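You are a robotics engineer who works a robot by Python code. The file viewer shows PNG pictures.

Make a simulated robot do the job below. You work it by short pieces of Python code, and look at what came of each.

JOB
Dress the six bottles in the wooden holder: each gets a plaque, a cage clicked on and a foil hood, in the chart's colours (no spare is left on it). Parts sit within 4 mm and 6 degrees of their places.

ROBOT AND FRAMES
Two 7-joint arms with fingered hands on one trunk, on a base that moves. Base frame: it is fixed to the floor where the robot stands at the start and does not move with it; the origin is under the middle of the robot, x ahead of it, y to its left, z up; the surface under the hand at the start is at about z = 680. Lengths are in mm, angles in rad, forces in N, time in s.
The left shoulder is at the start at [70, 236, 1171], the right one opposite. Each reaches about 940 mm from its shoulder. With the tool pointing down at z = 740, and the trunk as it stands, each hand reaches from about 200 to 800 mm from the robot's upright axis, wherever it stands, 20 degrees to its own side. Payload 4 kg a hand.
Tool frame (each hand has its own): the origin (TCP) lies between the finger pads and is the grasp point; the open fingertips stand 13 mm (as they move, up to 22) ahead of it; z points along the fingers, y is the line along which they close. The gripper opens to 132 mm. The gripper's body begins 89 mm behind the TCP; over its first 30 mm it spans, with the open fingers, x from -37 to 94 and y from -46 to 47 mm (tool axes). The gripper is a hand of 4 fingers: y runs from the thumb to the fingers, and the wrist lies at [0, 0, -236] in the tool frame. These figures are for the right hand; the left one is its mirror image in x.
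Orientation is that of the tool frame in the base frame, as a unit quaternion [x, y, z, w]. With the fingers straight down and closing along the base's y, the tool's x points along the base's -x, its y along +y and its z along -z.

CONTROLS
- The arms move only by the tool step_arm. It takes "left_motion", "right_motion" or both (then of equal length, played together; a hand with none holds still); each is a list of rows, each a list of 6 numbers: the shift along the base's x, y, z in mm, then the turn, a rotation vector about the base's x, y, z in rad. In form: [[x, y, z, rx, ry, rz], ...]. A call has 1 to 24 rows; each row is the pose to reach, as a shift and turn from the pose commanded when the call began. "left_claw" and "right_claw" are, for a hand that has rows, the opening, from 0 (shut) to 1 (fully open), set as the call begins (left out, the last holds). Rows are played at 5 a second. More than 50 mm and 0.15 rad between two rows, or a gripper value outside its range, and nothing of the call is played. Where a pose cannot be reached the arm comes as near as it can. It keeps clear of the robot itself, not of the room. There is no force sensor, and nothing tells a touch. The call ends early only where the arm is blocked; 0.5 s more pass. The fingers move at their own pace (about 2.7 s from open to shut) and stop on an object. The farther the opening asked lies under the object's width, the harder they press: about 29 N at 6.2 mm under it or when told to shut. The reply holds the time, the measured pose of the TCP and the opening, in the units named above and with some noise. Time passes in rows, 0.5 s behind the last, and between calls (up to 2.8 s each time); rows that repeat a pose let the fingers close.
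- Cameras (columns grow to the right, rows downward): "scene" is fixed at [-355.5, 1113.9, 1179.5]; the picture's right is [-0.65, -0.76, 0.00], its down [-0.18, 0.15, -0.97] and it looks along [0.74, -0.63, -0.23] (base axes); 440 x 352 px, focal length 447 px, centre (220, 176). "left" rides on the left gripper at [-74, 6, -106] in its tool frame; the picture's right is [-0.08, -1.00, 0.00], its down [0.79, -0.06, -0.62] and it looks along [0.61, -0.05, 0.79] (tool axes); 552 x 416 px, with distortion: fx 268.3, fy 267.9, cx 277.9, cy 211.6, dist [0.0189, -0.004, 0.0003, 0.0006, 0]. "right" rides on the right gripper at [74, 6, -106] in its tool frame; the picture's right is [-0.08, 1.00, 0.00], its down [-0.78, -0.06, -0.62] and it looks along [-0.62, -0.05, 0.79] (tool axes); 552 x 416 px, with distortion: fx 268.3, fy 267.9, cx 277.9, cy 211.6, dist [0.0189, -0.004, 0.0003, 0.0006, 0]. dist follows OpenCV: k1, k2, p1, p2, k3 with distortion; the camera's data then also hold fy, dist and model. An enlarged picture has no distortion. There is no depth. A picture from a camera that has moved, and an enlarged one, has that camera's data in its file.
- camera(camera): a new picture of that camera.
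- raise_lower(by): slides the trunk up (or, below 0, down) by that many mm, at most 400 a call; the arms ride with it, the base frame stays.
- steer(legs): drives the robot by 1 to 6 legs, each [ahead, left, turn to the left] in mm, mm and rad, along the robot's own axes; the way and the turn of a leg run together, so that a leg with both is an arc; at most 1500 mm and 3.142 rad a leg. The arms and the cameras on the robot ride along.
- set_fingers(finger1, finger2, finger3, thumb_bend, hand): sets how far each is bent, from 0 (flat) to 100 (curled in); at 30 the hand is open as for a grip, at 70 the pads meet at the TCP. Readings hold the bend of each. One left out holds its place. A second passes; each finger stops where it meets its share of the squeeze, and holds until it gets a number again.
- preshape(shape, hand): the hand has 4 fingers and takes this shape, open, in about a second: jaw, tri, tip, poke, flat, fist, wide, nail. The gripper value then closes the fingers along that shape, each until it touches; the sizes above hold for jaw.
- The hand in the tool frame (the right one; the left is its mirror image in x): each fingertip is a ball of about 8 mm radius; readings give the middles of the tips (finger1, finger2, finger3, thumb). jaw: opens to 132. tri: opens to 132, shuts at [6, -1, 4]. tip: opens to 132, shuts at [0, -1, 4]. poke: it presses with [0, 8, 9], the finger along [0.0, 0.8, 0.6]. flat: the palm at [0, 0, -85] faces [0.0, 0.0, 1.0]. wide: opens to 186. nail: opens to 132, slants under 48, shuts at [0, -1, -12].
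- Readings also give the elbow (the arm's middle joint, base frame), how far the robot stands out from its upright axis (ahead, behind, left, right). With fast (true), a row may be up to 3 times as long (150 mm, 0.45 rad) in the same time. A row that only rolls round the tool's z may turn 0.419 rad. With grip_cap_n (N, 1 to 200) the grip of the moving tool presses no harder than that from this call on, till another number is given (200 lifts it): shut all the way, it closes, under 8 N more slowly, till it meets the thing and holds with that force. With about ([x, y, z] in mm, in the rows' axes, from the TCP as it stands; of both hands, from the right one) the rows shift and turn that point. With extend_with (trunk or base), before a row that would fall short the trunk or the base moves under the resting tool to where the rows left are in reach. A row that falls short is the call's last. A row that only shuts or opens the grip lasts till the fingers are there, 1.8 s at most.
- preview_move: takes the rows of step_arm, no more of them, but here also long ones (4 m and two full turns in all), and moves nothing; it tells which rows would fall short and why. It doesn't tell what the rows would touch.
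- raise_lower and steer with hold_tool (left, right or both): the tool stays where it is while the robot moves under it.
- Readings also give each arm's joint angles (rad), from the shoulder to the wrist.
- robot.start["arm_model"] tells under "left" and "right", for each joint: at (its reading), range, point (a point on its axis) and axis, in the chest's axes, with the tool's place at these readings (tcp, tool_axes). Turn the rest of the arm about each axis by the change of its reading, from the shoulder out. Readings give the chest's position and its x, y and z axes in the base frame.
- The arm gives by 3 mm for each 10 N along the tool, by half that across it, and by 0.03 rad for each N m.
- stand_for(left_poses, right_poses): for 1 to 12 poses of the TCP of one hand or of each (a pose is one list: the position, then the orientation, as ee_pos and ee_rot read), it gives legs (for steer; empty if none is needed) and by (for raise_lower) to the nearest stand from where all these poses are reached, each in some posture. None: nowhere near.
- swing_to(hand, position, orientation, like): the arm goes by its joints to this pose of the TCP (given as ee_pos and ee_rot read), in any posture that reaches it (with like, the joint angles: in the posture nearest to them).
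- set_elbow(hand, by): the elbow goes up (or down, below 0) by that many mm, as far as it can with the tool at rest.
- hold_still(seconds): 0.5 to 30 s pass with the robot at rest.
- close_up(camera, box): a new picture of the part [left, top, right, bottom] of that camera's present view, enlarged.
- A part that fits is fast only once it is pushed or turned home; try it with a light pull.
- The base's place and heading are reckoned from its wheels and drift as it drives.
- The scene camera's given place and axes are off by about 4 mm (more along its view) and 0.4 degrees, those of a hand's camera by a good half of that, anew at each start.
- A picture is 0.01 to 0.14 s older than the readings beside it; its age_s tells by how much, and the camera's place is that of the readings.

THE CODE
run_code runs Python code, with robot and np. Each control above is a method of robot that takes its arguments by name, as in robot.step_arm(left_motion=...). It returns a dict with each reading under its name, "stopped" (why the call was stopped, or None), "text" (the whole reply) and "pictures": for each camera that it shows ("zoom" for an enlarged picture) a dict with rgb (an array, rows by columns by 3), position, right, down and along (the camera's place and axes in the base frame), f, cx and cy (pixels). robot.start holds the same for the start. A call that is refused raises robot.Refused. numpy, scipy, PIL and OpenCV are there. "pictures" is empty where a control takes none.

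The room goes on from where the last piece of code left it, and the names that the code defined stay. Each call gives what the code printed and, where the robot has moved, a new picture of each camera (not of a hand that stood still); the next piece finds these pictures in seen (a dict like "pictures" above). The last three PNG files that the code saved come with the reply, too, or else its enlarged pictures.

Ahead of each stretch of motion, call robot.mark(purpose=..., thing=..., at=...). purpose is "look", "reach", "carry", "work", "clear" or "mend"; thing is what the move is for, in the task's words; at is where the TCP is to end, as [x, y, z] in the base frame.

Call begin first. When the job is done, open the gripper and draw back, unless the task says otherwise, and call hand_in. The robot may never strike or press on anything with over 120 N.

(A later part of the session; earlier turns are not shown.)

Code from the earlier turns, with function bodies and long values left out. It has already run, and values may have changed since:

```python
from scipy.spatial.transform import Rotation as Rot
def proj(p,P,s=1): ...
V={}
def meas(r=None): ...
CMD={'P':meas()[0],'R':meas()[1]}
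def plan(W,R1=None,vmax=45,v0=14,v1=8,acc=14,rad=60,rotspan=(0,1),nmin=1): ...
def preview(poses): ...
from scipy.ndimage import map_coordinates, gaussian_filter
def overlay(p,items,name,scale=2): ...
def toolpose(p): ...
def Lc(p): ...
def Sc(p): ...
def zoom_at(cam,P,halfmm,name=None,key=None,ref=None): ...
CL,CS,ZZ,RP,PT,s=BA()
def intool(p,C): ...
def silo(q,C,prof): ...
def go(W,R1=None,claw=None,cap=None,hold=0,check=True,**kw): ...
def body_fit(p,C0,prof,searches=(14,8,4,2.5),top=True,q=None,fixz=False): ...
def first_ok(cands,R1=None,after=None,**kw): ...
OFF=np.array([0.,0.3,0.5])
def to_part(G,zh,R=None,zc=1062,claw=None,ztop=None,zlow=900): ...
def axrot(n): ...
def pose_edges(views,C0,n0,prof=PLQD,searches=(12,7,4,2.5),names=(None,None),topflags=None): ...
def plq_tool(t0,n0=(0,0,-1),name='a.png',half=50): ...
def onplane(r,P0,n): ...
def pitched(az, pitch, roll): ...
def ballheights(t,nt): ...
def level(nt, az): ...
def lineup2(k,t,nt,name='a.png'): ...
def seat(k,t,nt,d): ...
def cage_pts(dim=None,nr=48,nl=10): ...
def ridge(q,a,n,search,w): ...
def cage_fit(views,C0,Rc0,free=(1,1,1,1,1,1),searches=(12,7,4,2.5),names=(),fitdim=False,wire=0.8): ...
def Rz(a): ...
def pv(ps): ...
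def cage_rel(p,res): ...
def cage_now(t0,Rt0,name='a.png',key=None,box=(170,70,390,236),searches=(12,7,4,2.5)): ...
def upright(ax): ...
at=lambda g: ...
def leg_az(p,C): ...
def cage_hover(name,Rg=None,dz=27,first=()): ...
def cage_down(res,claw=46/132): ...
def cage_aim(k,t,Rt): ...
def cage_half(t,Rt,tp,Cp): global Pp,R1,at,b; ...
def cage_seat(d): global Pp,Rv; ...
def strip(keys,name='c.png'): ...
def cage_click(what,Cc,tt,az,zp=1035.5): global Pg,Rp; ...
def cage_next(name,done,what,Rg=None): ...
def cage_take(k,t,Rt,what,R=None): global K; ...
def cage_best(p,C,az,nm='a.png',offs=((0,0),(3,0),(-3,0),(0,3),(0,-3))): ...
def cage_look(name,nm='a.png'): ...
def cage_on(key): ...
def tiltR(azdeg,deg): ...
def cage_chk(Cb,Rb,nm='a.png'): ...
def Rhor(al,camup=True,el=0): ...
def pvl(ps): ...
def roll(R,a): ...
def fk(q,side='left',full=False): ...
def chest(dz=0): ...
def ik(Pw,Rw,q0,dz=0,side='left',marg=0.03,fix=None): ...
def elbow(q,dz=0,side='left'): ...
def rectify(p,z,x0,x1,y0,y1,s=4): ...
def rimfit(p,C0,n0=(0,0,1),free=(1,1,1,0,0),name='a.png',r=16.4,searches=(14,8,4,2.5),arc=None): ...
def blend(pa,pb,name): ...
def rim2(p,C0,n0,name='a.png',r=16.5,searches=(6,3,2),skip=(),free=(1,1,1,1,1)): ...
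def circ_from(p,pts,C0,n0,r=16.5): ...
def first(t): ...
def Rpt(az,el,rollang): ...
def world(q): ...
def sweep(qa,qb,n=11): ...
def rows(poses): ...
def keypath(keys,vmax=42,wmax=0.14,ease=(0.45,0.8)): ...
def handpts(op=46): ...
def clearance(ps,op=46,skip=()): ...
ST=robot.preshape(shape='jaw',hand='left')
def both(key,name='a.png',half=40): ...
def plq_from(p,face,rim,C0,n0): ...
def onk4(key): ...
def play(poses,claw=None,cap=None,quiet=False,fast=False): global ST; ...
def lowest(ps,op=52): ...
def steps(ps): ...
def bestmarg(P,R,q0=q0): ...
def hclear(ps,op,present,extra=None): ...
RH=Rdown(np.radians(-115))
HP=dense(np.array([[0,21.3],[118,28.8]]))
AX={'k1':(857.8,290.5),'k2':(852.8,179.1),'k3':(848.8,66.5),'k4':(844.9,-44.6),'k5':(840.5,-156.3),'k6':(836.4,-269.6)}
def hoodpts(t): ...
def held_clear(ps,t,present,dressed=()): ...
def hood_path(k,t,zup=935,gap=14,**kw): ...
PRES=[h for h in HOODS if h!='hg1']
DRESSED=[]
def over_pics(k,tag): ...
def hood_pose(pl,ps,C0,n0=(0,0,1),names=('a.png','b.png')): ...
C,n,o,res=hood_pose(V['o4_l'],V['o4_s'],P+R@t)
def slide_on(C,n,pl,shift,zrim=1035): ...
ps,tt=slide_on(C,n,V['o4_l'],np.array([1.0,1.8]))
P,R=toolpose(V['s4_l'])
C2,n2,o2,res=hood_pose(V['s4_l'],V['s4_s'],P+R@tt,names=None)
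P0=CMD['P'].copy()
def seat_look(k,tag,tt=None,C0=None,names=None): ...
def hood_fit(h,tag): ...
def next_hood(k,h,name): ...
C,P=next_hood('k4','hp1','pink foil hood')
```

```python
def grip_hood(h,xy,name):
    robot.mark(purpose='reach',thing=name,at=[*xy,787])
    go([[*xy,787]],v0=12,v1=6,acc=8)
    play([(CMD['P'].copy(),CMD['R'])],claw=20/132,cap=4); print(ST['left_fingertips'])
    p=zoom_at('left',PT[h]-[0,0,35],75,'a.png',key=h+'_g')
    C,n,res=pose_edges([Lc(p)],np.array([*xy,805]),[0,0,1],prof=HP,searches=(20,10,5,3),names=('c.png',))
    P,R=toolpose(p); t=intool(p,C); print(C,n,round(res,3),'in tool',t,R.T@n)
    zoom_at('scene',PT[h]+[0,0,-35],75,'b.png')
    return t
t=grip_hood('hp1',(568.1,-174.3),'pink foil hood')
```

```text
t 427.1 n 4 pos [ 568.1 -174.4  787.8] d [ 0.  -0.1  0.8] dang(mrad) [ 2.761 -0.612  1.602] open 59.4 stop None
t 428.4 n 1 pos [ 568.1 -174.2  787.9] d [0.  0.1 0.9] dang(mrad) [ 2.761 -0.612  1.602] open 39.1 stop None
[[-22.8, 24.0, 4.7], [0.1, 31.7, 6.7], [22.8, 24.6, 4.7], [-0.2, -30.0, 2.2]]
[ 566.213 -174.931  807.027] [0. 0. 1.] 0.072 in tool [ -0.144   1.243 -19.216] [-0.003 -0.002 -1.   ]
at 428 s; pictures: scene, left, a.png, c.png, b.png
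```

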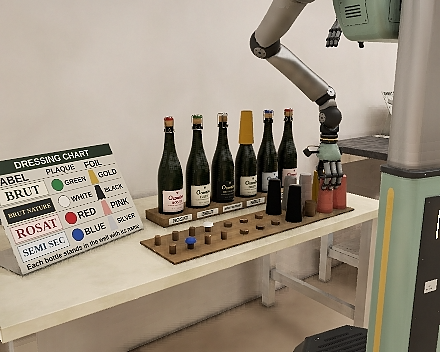

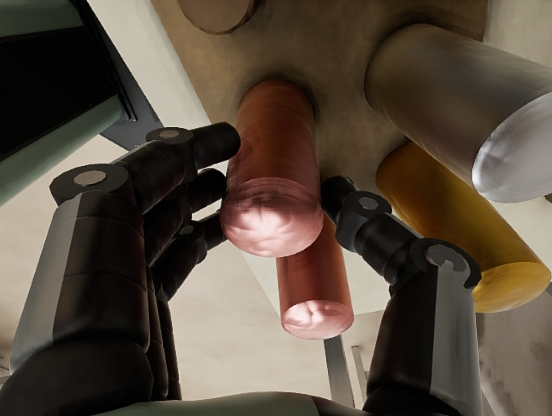

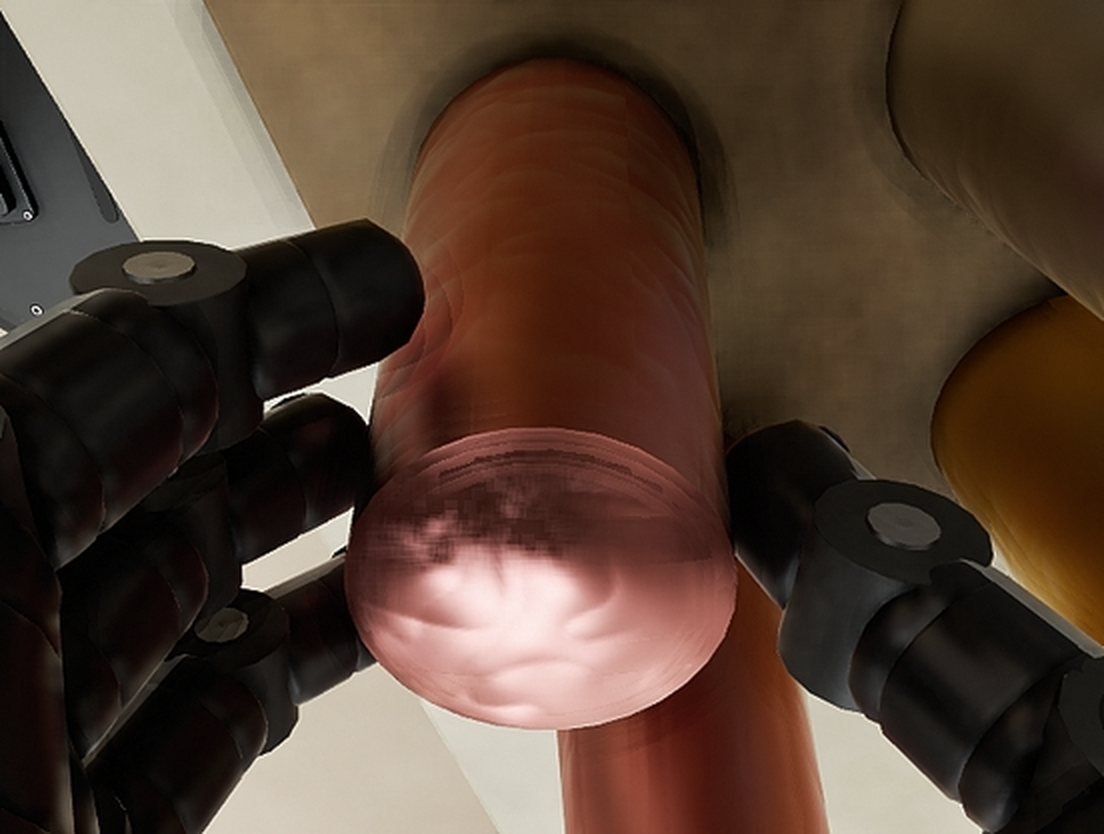

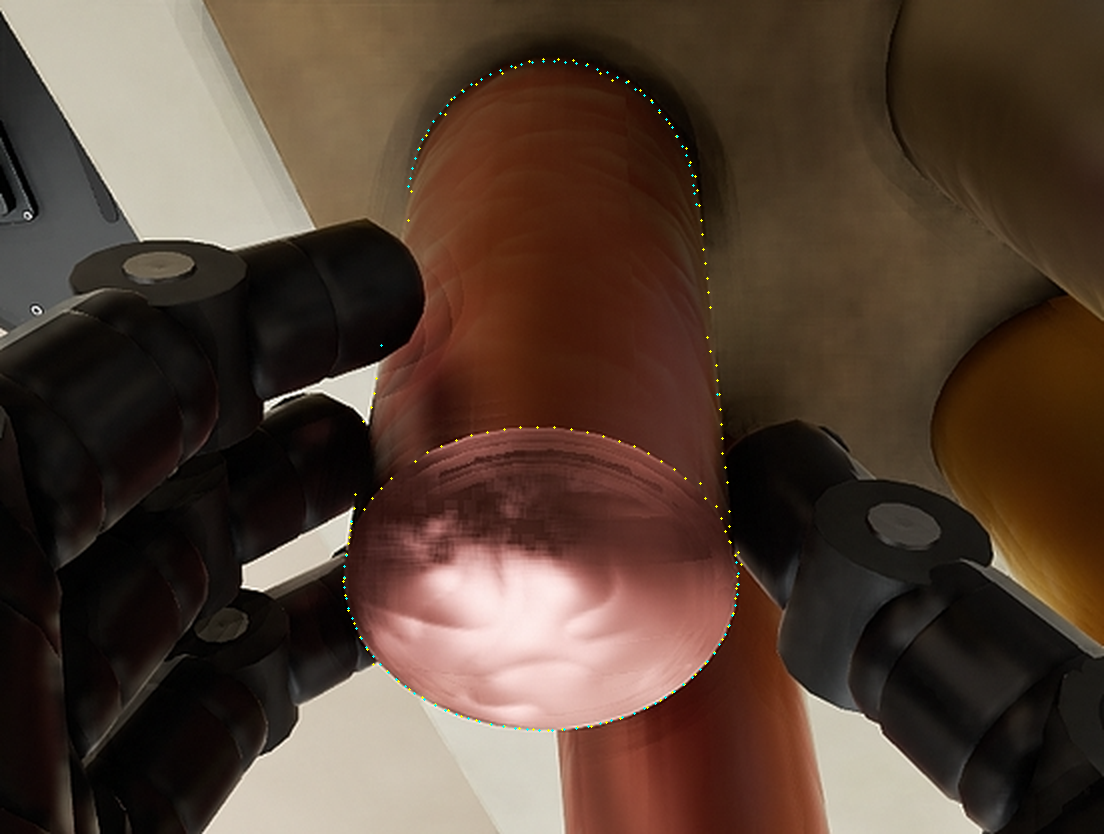

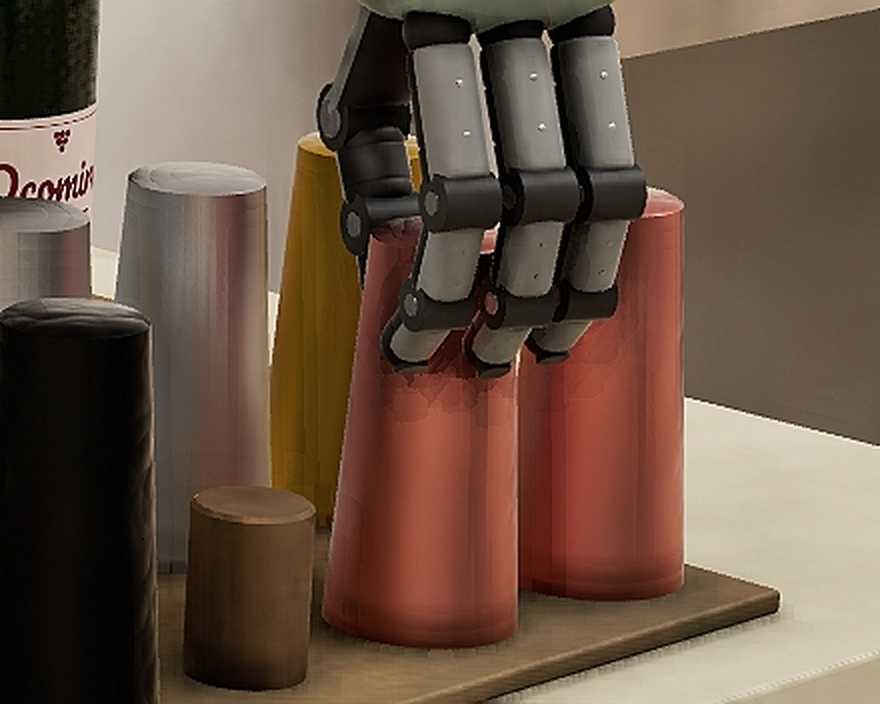

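```python
PRES.remove('hp1')
def hood_path(k,t,zup=925,gap=14,dx=100,cands=None):
    P0=CMD['P'].copy(); R=CMD['R']; K=np.array(AX[k]); h=K-(R@np.r_[t[0],t[1],0])[:2]-OFF[:2]; zh=1031+gap+118+t[2]; c=[]
    for f,f2,zm in cands or [(0.55,0.92,1040),(0.7,0.97,1020),(0.85,1.0,1000),(0.35,0.8,1060)]:
        c.append(([[P0[0],P0[1],zup+25],[(P0[0]+K[0]-dx)/2+10,P0[1]+(K[1]-P0[1])*f,zm],[K[0]-dx,P0[1]+(K[1]-P0[1])*f2,zh+4],[*h,zh]],[35,120,50]))
    return first_ok(c,None,after=[[*h,1075],[*h,1010]],v0=3,acc=9,v1=6)
for x in (740,760,780,800,830,858):
    print(x,[ (bestmarg([x,y,1146],RH) or [None])[0] for y in (150,220,290)])
try:
    ps=hood_path('k1',t,gap=12,dx=85)
    print(len(ps),held_clear(ps,t,PRES,DRESSED)); print(np.round([p for p,_ in ps]))
except RuntimeError as e: print(e)
```

```text
740 [np.float64(0.14), None, None]
760 [np.float64(0.16), np.float64(0.04), None]
780 [np.float64(0.18), np.float64(0.07), None]
800 [np.float64(0.2), np.float64(0.07), None]
830 [np.float64(0.22), np.float64(0.12), np.float64(0.07)]
858 [np.float64(0.22), np.float64(0.15), np.float64(0.08)]
22 ((22.4, 0, 'hp2'), (12.3, 20, 'k1'))
[[ 568. -174.  790.]
 [ 568. -174.  802.]
 [ 568. -174.  823.]
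 [ 568. -174.  852.]
 [ 568. -174.  891.]
 [ 569. -171.  935.]
 [ 583. -141.  962.]
 [ 600. -102.  975.]
 [ 617.  -63.  989.]
 [ 634.  -24. 1003.]
 [ 651.   14. 1017.]
 [ 669.   52. 1033.]
 [ 686.   89. 1050.]
 [ 705.  125. 1069.]
 [ 723.  160. 1089.]
 [ 741.  195. 1110.]
 [ 761.  229. 1130.]
 [ 789.  257. 1142.]
 [ 818.  272. 1144.]
 [ 840.  281. 1143.]
 [ 853.  287. 1142.]
 [ 859.  290. 1142.]]
at 428 s; pictures: scene
```

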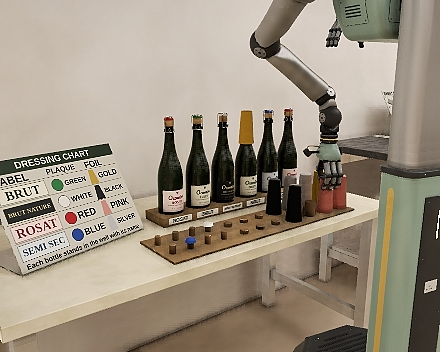

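```python
print([ (bestmarg(p,R) or [None])[0] for p,R in ps[13:]])
P0=CMD['P'].copy(); h=np.array(AX['k1'])-(RH@np.r_[t[0],t[1],0])[:2]-OFF[:2]; zh=1031+11+118+t[2]
W=[[P0[0],P0[1],950],[670,-10,1050],[765,135,zh+5],[835,222,zh+3],[*h,zh]]
ps=first_ok([(W,[35,120,70,50])],None,after=[[*h,1075],[*h,1010]],v0=3,acc=9,v1=6)
print(len(ps),held_clear(ps,t,PRES,DRESSED)); print(np.round([p for p,_ in ps]))
print([ (bestmarg(p,R) or [None])[0] for p,R in ps[11:]])
```

```text
[np.float64(0.17), np.float64(0.21), np.float64(0.11), np.float64(0.06), np.float64(0.04), np.float64(0.07), np.float64(0.07), np.float64(0.08), np.float64(0.09)]
22 ((22.4, 0, 'hp2'), (11.3, 20, 'k1'))
[[ 568. -174.  790.]
 [ 568. -174.  802.]
 [ 568. -174.  822.]
 [ 568. -174.  852.]
 [ 568. -174.  890.]
 [ 570. -172.  934.]
 [ 585. -148.  966.]
 [ 605. -114.  987.]
 [ 626.  -81. 1007.]
 [ 647.  -48. 1027.]
 [ 668.  -15. 1048.]
 [ 689.   18. 1069.]
 [ 710.   51. 1090.]
 [ 731.   83. 1111.]
 [ 753.  116. 1130.]
 [ 778.  151. 1142.]
 [ 805.  185. 1145.]
 [ 829.  219. 1144.]
 [ 843.  248. 1143.]
 [ 852.  270. 1142.]
 [ 857.  284. 1141.]
 [ 859.  290. 1141.]]
[np.float64(0.18), np.float64(0.19), np.float64(0.21), np.float64(0.22), np.float64(0.18), np.float64(0.14), np.float64(0.12), np.float64(0.11), np.float64(0.1), np.float64(0.09), np.float64(0.09)]
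at 428 s; pictures: scene
```

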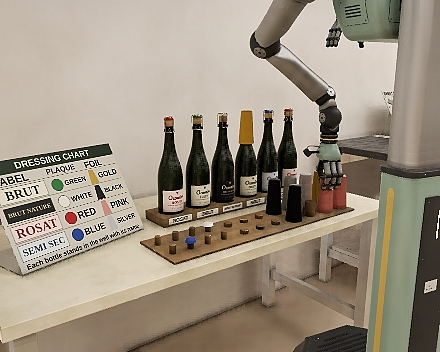

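```python
def over(k,tag,t):
    P,R=meas()
    zoom_at('left',P+[0,0,-35],80,key=tag+'_l'); zoom_at('scene',[*AX[k],P[2]-75],95,key=tag+'_s')
    P,R=toolpose(V[tag+'_l'])
    C,n,o,res=hood_pose(V[tag+'_l'],V[tag+'_s'],P+R@t)
    print('top',C,'axis',n,'scene offs',o,round(res,3),'mouth',C-118*n,'in tool',intool(V[tag+'_l'],C),R.T@n,'tool',P,CMD['P'])
    # the cage's legs in the same scene picture
    qs=Sc(V[tag+'_s']); rs=np.array(qs['right']); g=gaussian_filter(qs['rgb'].astype(float).mean(2),0.6); offs=[]
    side=np.cross([0,0,1.],np.array(qs['position'])-np.r_[AX[k],1000]); side/=np.linalg.norm(side); side*=np.sign(side@rs)
    for z in np.arange(955,976,2.):
        s=np.arange(-24,24,0.05); uv=proj(qs,np.r_[AX[k],z]+s[:,None]*side); v=map_coordinates(g,[uv[:,1]-.5,uv[:,0]-.5],order=1); d=gaussian_filter(np.gradient(v),3)
        offs.append((s[:300][np.argmin(d[:300])]+s[-300:][np.argmax(d[-300:])])/2)
    neck=float(np.median(offs)); lat=(C+o[0]*rs-np.r_[AX[k],0])@side-neck
    print('neck off AX in scene',round(neck,2),'| hood top off the neck: scene',round(lat,2),'absolute',round((C[:2]-AX[k])@side[:2],2),'| along tool y',round((C[:2]-AX[k])@R[:2,1],2))
    return C,n,side,lat
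robot.mark(purpose='carry',thing='pink foil hood',at=[*AX['k1'],1012])
r=play(ps); print(r['left_joint angles'],r['chest position'],ST['left_fingertips'])
C,n,side,lat=over('k1','o1',t)
```

```text
t 433.8 n 22 pos [ 859.8  288.2 1141.3] d [ 0.934 -1.344  0.516] dang(mrad) [ 1.075 -1.687  1.602] open 37.0 stop None
[2.126, 1.299, -2.227, 1.705, -1.429, 0.122, -1.391] [293.2, -90.9, 1445.6] [[-23.4, 22.5, 4.1], [-0.5, 29.4, 5.5], [23.0, 22.7, 4.9], [-0.3, -29.4, 4.0]]
top [ 857.94   286.973 1159.756] axis [ 0.003 -0.031  1.   ] scene offs [-0.569 -0.388] 0.061 mouth [ 857.606  290.651 1041.814] in tool [  0.388   0.352 -18.736] [ 0.027 -0.017 -0.999] tool [ 858.449  287.161 1141.021] [ 858.866  289.544 1140.784]
neck off AX in scene -7.5 | hood top off the neck: scene 9.79 absolute 2.85 | along tool y -1.61
at 434 s; pictures: scene, left, a.png, b.png
```

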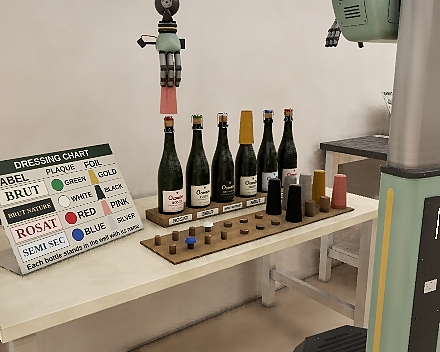

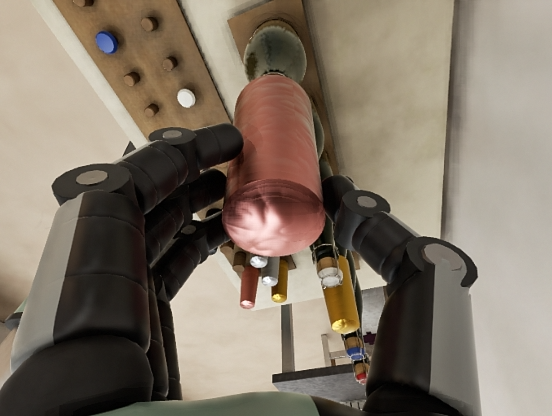

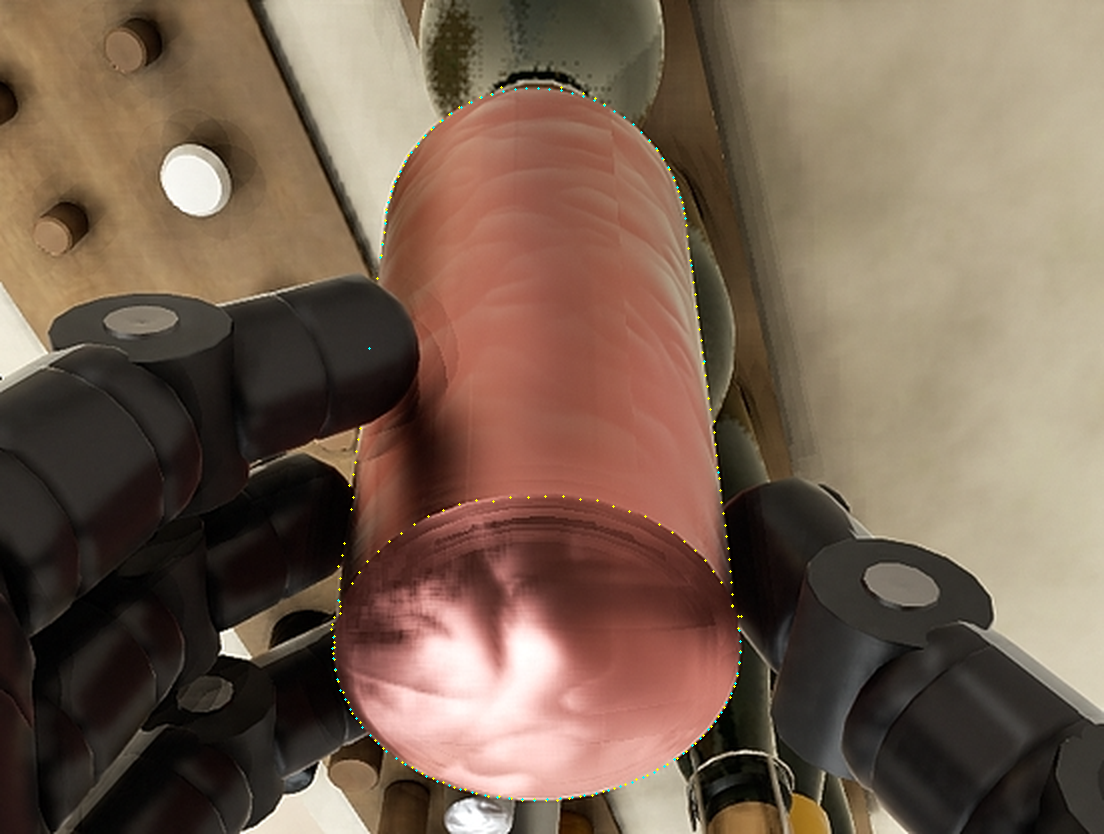

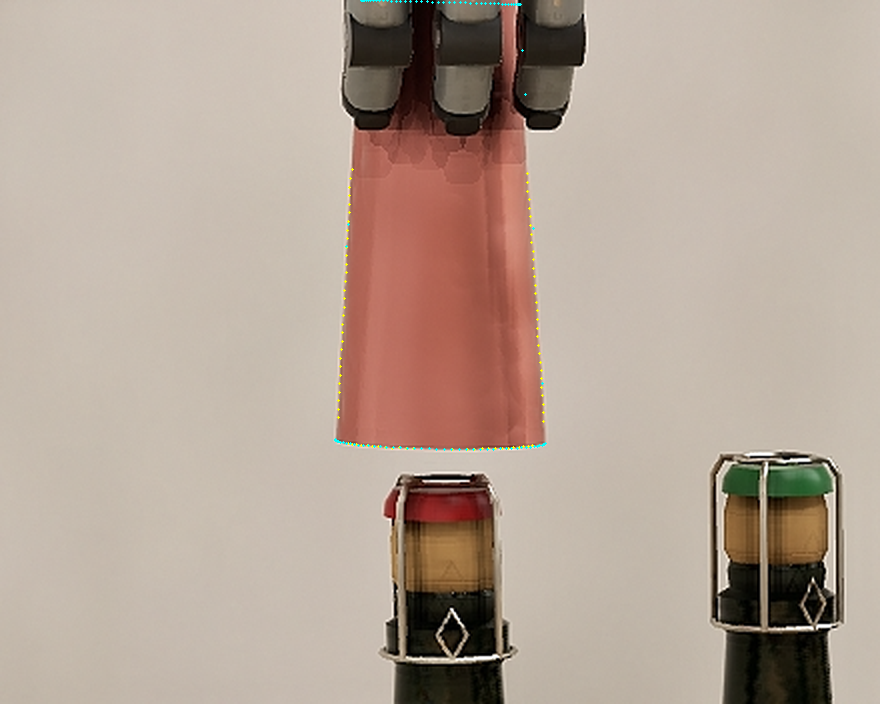

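```python
def neck_off(k):
    qs=Sc(zoom_at('scene',[*AX[k],975],60)); rs=np.array(qs['right']); g=gaussian_filter(qs['rgb'].astype(float).mean(2),0.6); offs=[]
    side=np.cross([0,0,1.],np.array(qs['position'])-np.r_[AX[k],1000]); side/=np.linalg.norm(side); side*=np.sign(side@rs)
    for z in np.arange(955,976,2.):
        s=np.arange(-24,24,0.05); uv=proj(qs,np.r_[AX[k],z]+s[:,None]*side); v=map_coordinates(g,[uv[:,1]-.5,uv[:,0]-.5],order=1); d=gaussian_filter(np.gradient(v),3)
        offs.append((s[:300][np.argmin(d[:300])]+s[-300:][np.argmax(d[-300:])])/2)
    return float(np.median(offs)),side,rs
NECK={k:neck_off(k) for k in ('k1','k2','k3','k5','k6')}
print({k:round(v[0],2) for k,v in NECK.items()})
def over(k,tag,t,new=True):
    P,R=meas()
    if new: zoom_at('left',P+[0,0,-35],80,key=tag+'_l'); zoom_at('scene',[*AX[k],P[2]-75],95,key=tag+'_s')
    P,R=toolpose(V[tag+'_l'])
    C,n,o,res=hood_pose(V[tag+'_l'],V[tag+'_s'],P+R@t)
    print('top',C,'axis',n,'scene offs',o,round(res,3),'mouth',C-118*n,'in tool',intool(V[tag+'_l'],C),R.T@n,'tool',P,CMD['P'])
    neck,side,rs=NECK[k]; lat=(C+o[0]*rs-np.r_[AX[k],0])@side-neck; ty=R[:2,1]
    top=CMD['P']+CMD['R']@intool(V[tag+'_l'],C); e=(top+OFF)[:2]-AX[k]
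    a=0.45*lat+0.55*(e@side[:2]-neck*0.5); b=0.4*((C[:2]-AX[k])@ty)+0.6*(e@ty)
    shift=np.linalg.solve(np.array([side[:2],ty]),-np.array([a,b]))
    print('top off the axis: sideways scene',round(lat,2),'hand',round((C[:2]-AX[k])@side[:2],2),'commanded',round(e@side[:2],2),'| tool y: hand',round((C[:2]-AX[k])@ty,2),'commanded',round(e@ty,2),'-> shift',shift)
    return C,n,shift
C,n,shift=over('k1','o1',t,new=False)
```

```text
{'k1': 0.03, 'k2': -0.05, 'k3': -0.5, 'k5': 0.48, 'k6': -0.42}
top [ 857.94   286.973 1159.756] axis [ 0.003 -0.031  1.   ] scene offs [-0.569 -0.388] 0.061 mouth [ 857.606  290.651 1041.814] in tool [  0.388   0.352 -18.736] [ 0.027 -0.017 -0.999] tool [ 858.449  287.161 1141.021] [ 858.866  289.544 1140.784]
top off the axis: sideways scene 2.26 hand 2.85 commanded 0.39 | tool y: hand -1.61 commanded -0.89 -> shift [-0.47   1.789]
at 434 s; pictures: a.png, b.png
```

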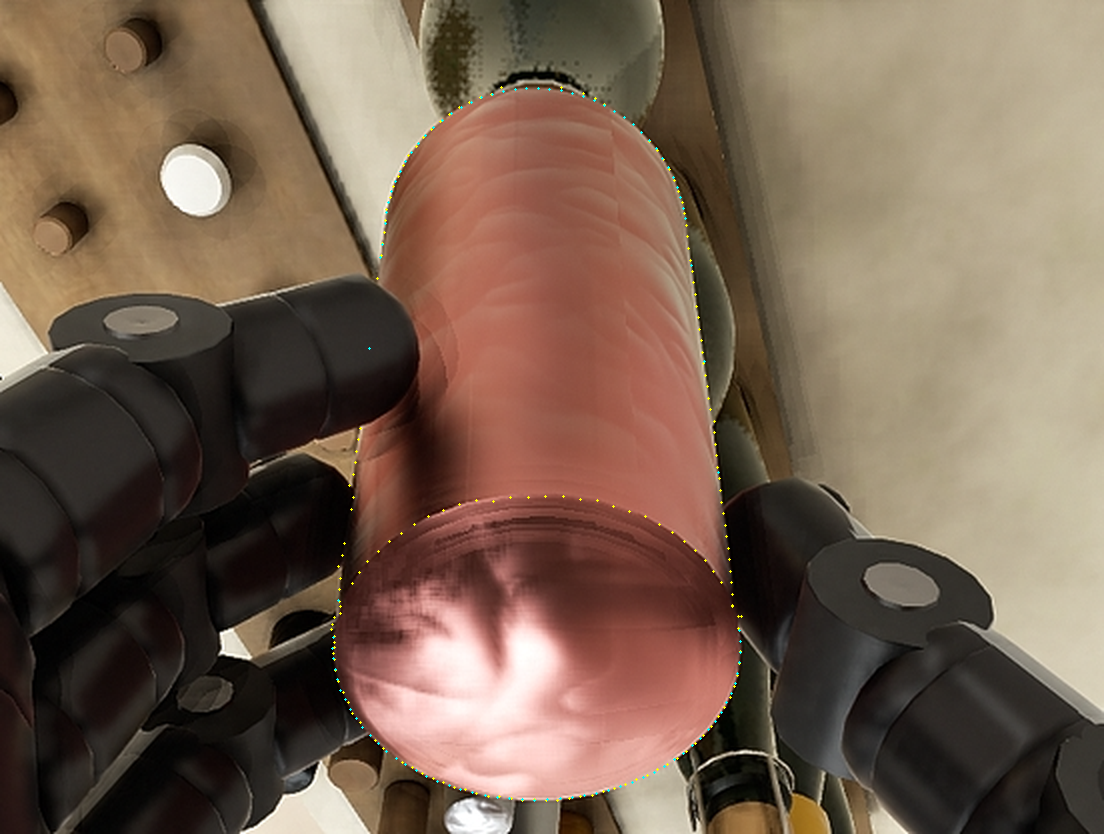

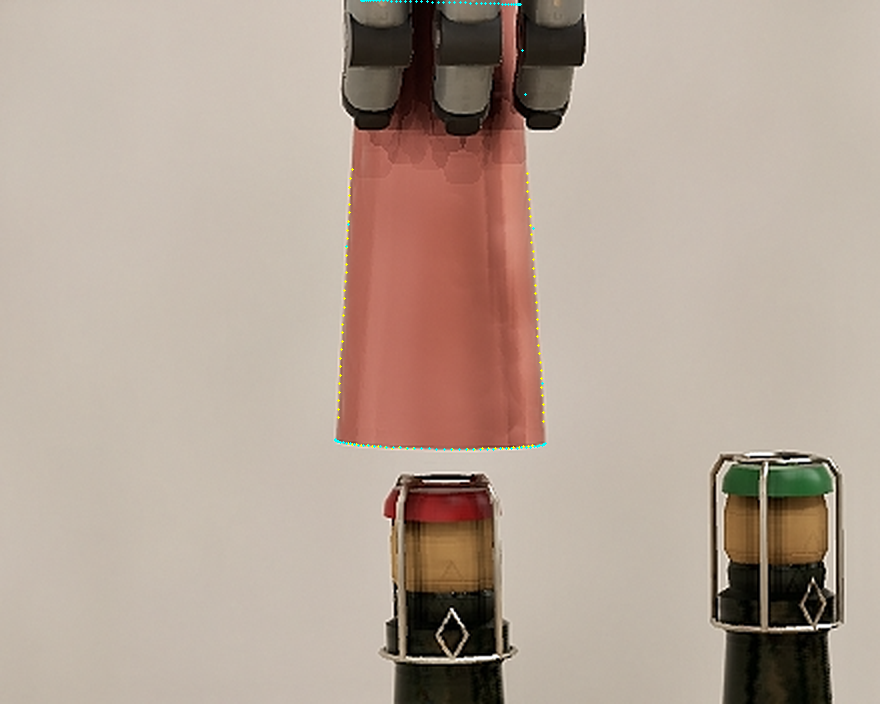

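```python
def slide_on(C,n,pl,shift,zrim=1029.2):
    P,R=toolpose(pl); tt=R.T@(C-P); top=CMD['P']+CMD['R']@tt
    a=np.cross(n,[0,0,1.]); R1=Rot.from_rotvec(a).as_matrix()@CMD['R']
    top1=top+np.r_[shift,0]; P1=top1-R1@tt; zend=zrim+tt[2]
    dz=P1[2]-zend; fr=np.array([0.04,0.12,0.25,0.41,0.57,0.71,0.82,0.90,0.95,0.98,1.0]); ps=[]
    for i,f in enumerate(fr):
        g=min(1,(i+1)/4); Rg=Rot.from_rotvec(a*g).as_matrix()@CMD['R']; Pg=top+np.r_[shift,0]*g-Rg@tt; Pg[2]=P1[2]-dz*f; ps.append((Pg,Rg))
    tx=preview(ps)
    if not tx.startswith('every row'): print(tx); raise RuntimeError('reach')
    return ps,tt
ps,tt=slide_on(C,n,V['o1_l'],shift)
play(ps); print(ST['left_fingertips'])
seat_look('k1','t1',tt);
```

```text
t 436.3 n 11 pos [ 858.8  290.8 1010.9] d [0.351 0.051 0.436] dang(mrad) [ 0.501 -4.826  1.678] open 37.6 stop None
[[-22.4, 23.3, 4.9], [0.2, 31.9, 6.8], [23.0, 22.7, 4.9], [-0.1, -29.4, 3.8]]
top [ 856.043  290.748 1032.34 ] axis [-0.012  0.004  1.   ] scene offs [-0.086 -0.285] scene z 1032.05 res 0.055 in tool [  0.31    1.    -19.402] [ 0.03  -0.007 -1.   ]
at 436 s; pictures: scene, left, a.png, b.png
```

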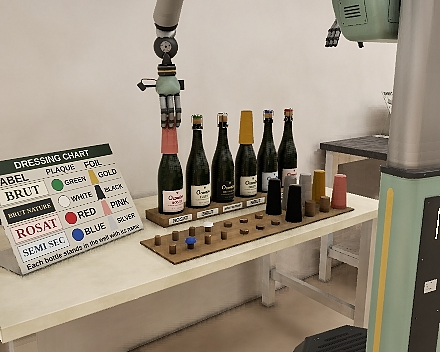

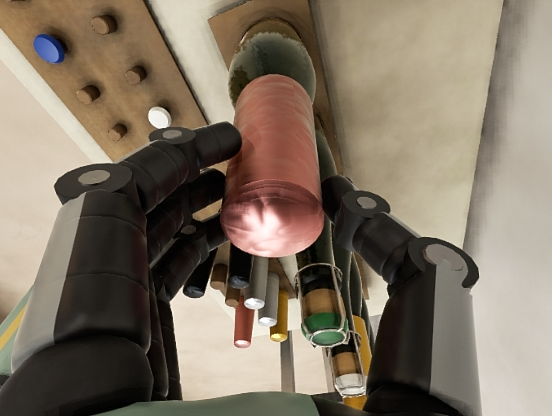

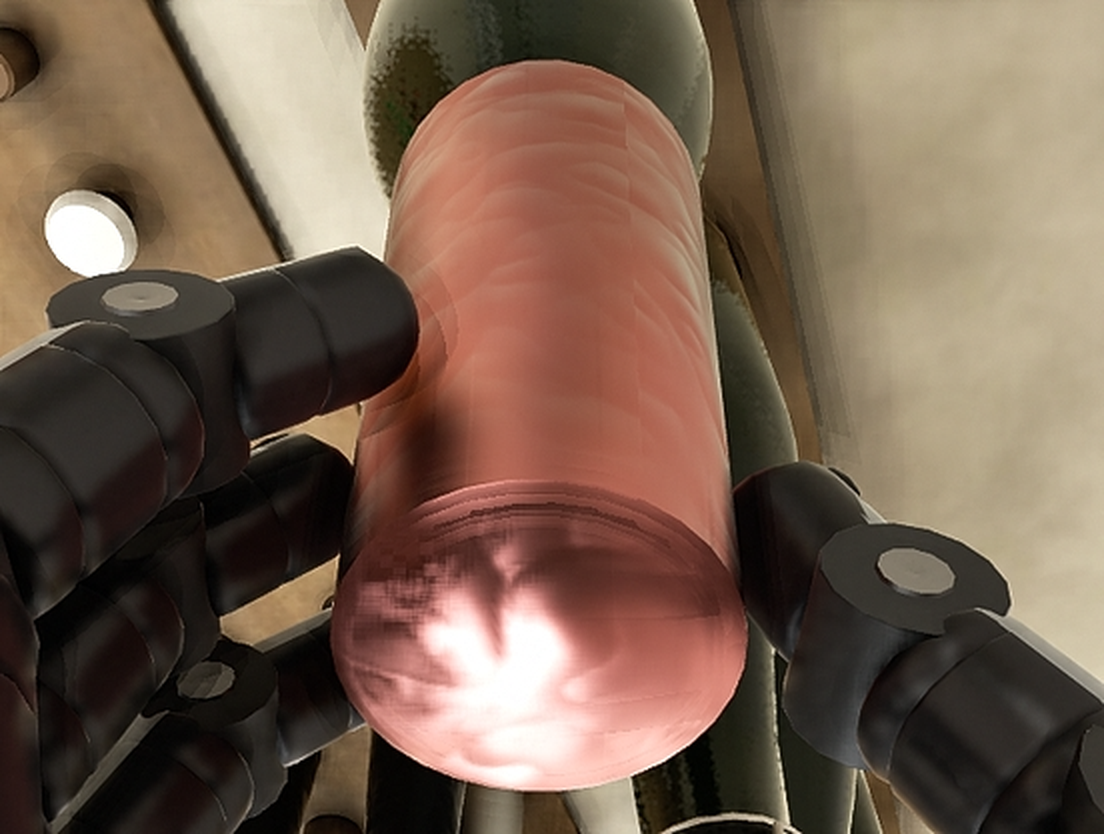

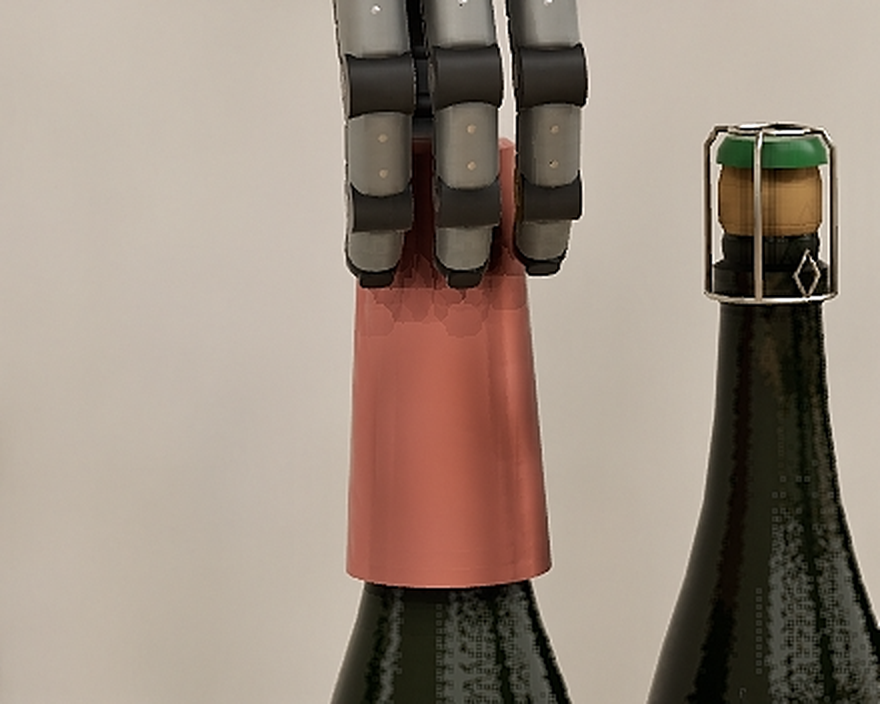

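```python
DRESSED.append('k1')
def leave_path(h,zc=1068,cands=((0.12,0.5,108),(0.22,0.6,105),(0.3,0.7,100),(0.05,0.35,108))):
    P0=CMD['P'].copy(); g=PT[h][:2]+[0.4,-0.9]; best=None
    for f,f2,dx in cands:
        W=[[P0[0],P0[1],zc+4],[P0[0]-dx,P0[1]+(g[1]-P0[1])*f,zc-5],[(P0[0]-dx+g[0])/2+5,P0[1]+(g[1]-P0[1])*f2,930],[*g,880],[*g,830]]
        ps=plan(W,RH,rad=[18,70,120,45],v0=12,v1=6,rotspan=(0.15,0.8))
        m=min((bestmarg(p,R) or [0])[0] for p,R in ps[2:8]); cl=clearance(ps[3:],60)[0]
        ok=preview(ps+[(np.r_[g,787],RH)]).startswith('every row'); print((f,f2,dx),'margin',m,'clear',cl,ok,hclear(ps,60,[x for x in PRES if x!=h])[0])
        if ok and cl>10 and (best is None or m>best[0]): best=(m,ps)
        if best and best[0]>=0.12: break
    return best[1]
def next_hood(k,h,name):
    ps=leave_path(h)
    robot.mark(purpose='clear',thing='foil hood on the bottle',at=[*CMD['P'][:2],1068])
    play([(CMD['P'].copy(),CMD['R'])],claw=60/132,cap=200); print(ST['left_fingertips'])
    robot.mark(purpose='reach',thing=name,at=[*PT[h][:2],787])
    play(ps)
    zoom_at('scene',[*AX[k],975],95,'b.png',key=k+'_hooded')
    C,P=hood_fit(h,h+'_z'); tl=intool(V[h+'_z'],C); Pm=(P+meas()[0])/2
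    xy=(CMD['P']+RH@np.r_[tl[0]+0.3,tl[1]-1.1,0]+0.5*(Pm-CMD['P']))[:2]; print('grasp at',xy)
    return xy
xy=next_hood('k1','hk1','black foil hood')
```

```text
(0.12, 0.5, 108) margin 0.21 clear 27.6 True 32.1
t 437.6 n 1 pos [ 859.   289.9 1010.7] d [ 0.551 -0.849  0.236] dang(mrad) [-0.56  -3.181 -1.11 ] open 59.6 stop None
[[-23.2, 37.8, 4.9], [-0.4, 40.5, 6.0], [22.9, 37.3, 5.5], [0.4, -38.7, 3.5]]
t 441.9 n 16 pos [575.  -14.5 830.1] d [ 0.99  -0.438  0.1  ] dang(mrad) [-0.612 -2.763 -0.085] open 59.9 stop None
hk1 [572.294 -14.81  805.3  ] 0.148 in tool [ 0.627  1.741 25.504] tool [574.092 -14.96  830.807] cmd [574.01  -14.062 830.   ]
grasp at [573.305 -14.965]
at 442 s; pictures: scene, left, b.png, a.png
```

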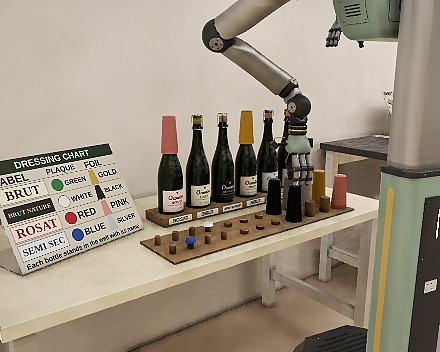

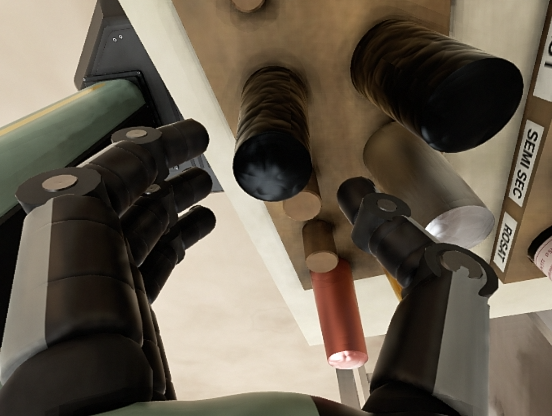

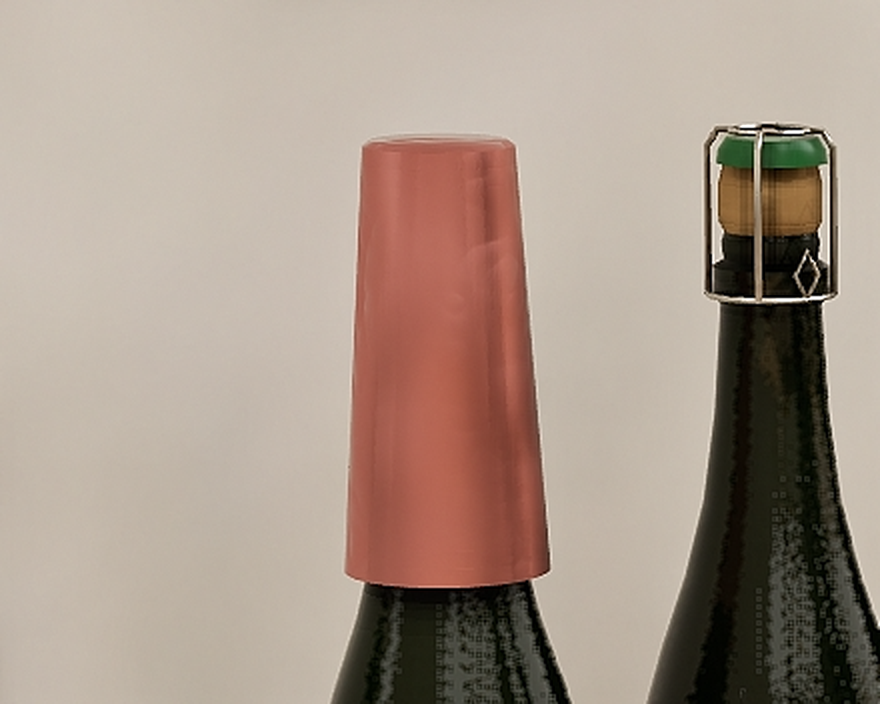

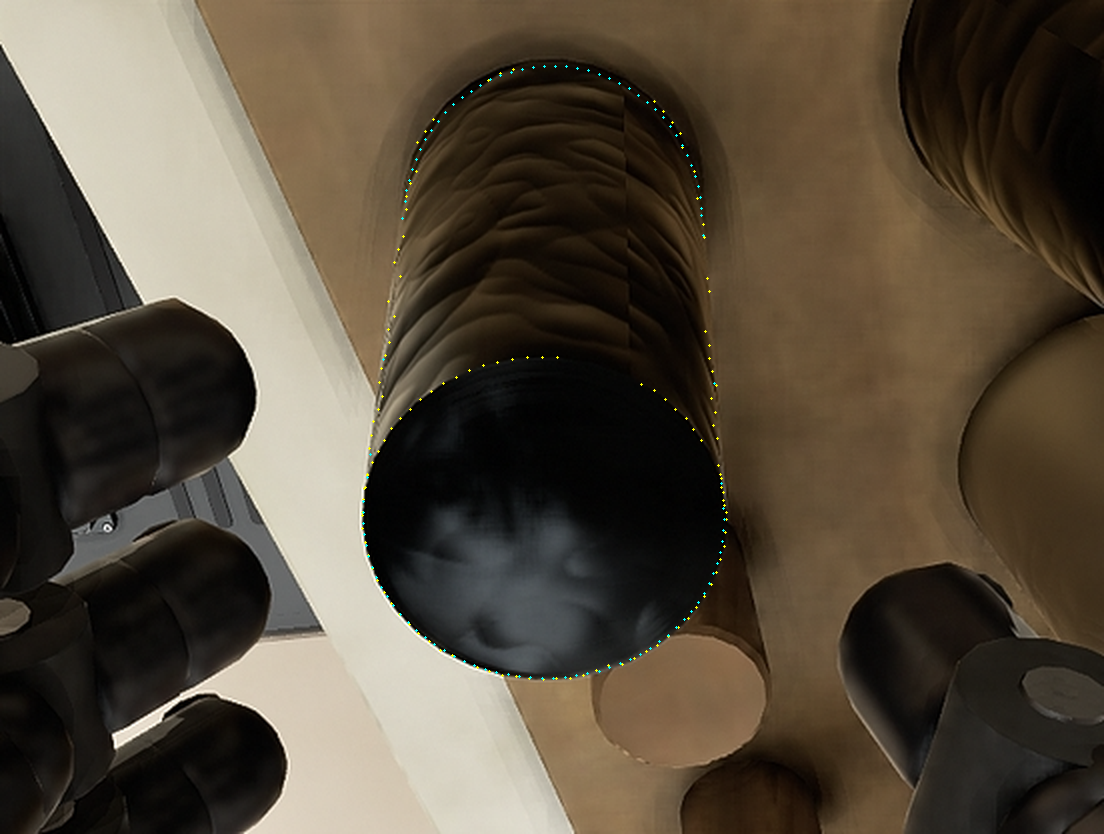

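```python
t=grip_hood('hk1',tuple(xy),'black foil hood')
PRES.remove('hk1')
ps=hood_path('k3',t,gap=13)
print(len(ps),held_clear(ps,t,PRES,DRESSED)); print([ (bestmarg(p,R) or [None])[0] for p,R in ps[5::2]])
```

```text
t 443.2 n 4 pos [572.9 -15.  787. ] d [-0.405 -0.035  0.   ] dang(mrad) [-0.612 -2.763 -0.085] open 59.9 stop None
t 444.5 n 1 pos [572.8 -14.8 786.6] d [-0.505  0.165 -0.4  ] dang(mrad) [-0.     0.    -0.085] open 38.9 stop None
[[-23.0, 24.3, 5.0], [-0.6, 30.1, 6.5], [22.5, 23.0, 5.0], [-0.3, -30.6, 2.5]]
[573.101 -15.038 806.444] [0. 0. 1.] 0.099 in tool [ -1.053   1.111 -19.227] [ 0.    -0.002 -1.   ]
17 ((39.7, 0, 'hk2'), (13.3, 15, 'k3'))
[np.float64(0.26), np.float64(0.16), np.float64(0.17), np.float64(0.23), np.float64(0.25), np.float64(0.26)]
at 444 s; pictures: scene, left, a.png, c.png, b.png
```

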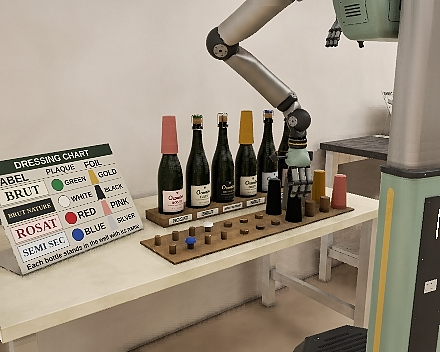

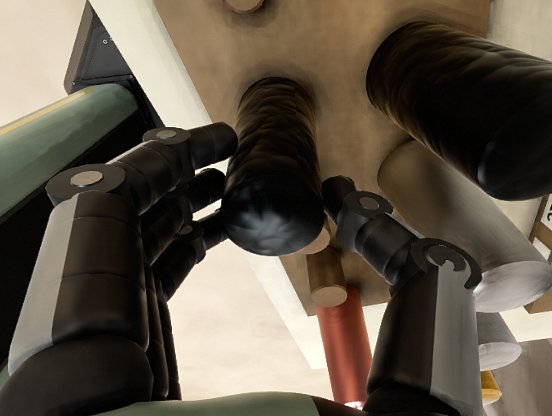

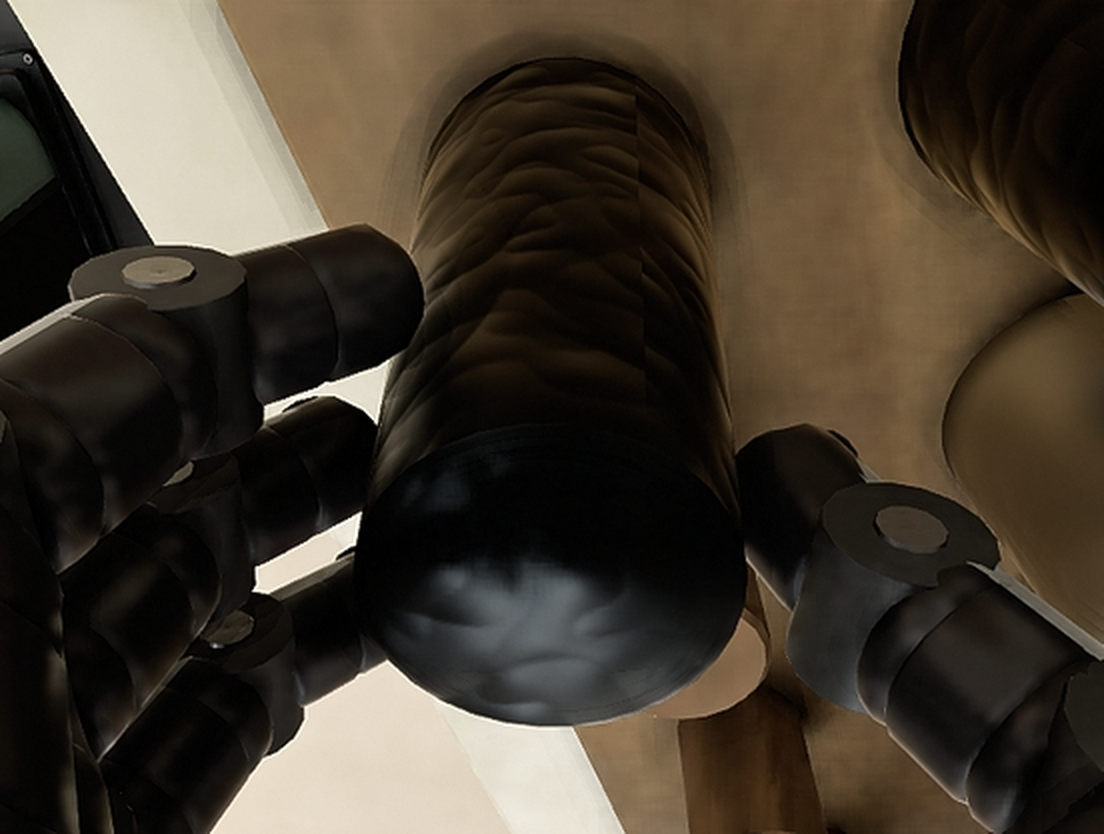

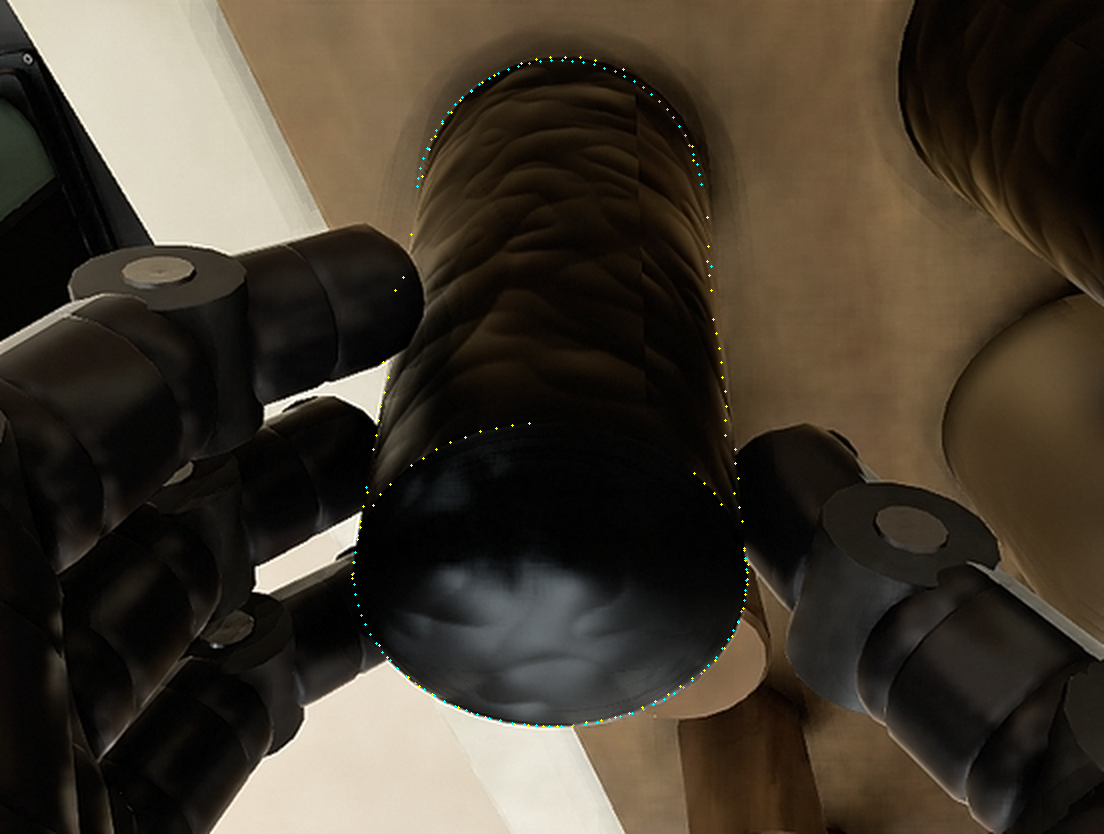

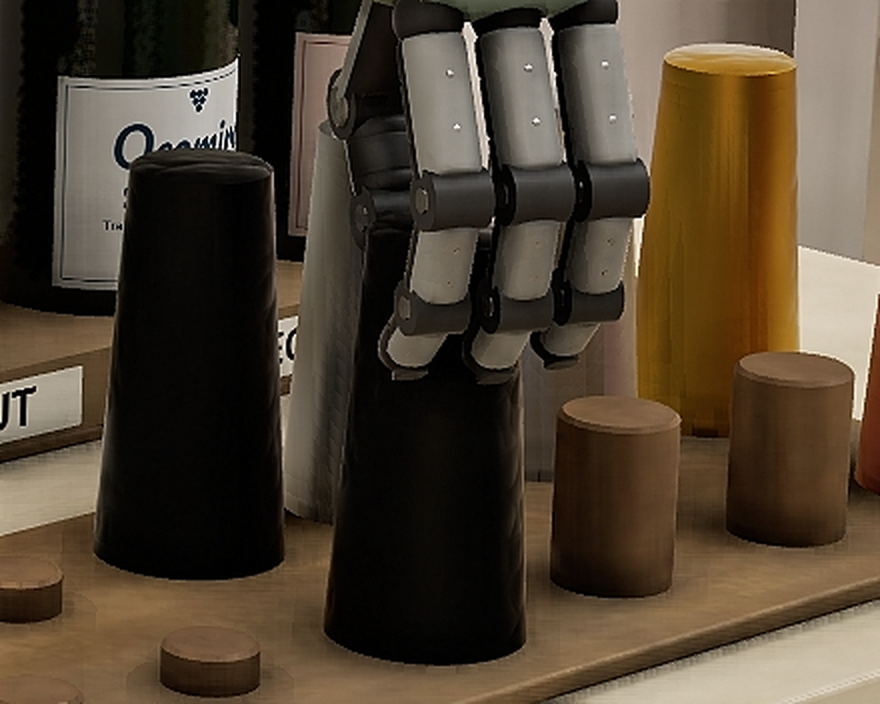

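```python
robot.mark(purpose='carry',thing='black foil hood',at=[*AX['k3'],1012])
r=play(ps); print(r['left_joint angles'],ST['left_fingertips'])
C,n,shift=over('k3','o3',t)
```

```text
t 448.7 n 17 pos [ 850.9   63.5 1143.9] d [ 1.538 -1.276  1.127] dang(mrad) [-0.612 -2.763 -0.085] open 38.2 stop None
[1.988, 0.846, -2.126, 1.888, -1.26, 0.182, -0.764] [[-23.0, 24.3, 5.0], [-0.6, 30.1, 6.5], [22.2, 22.4, 5.4], [0.4, -30.1, 4.0]]
top [ 848.416   63.193 1163.43 ] axis [-0.009 -0.004  1.   ] scene offs [-1.888 -1.171] 0.071 mouth [ 849.464   63.631 1045.436] in tool [ -1.046   0.899 -19.233] [ 0.008  0.006 -1.   ] tool [ 848.794   61.835 1144.199] [ 849.362   64.776 1142.773]
top off the axis: sideways scene 1.37 hand 2.76 commanded -0.05 | tool y: hand -1.05 commanded -0.21 -> shift [-0.112  1.054]
at 449 s; pictures: scene, left, a.png, b.png
```

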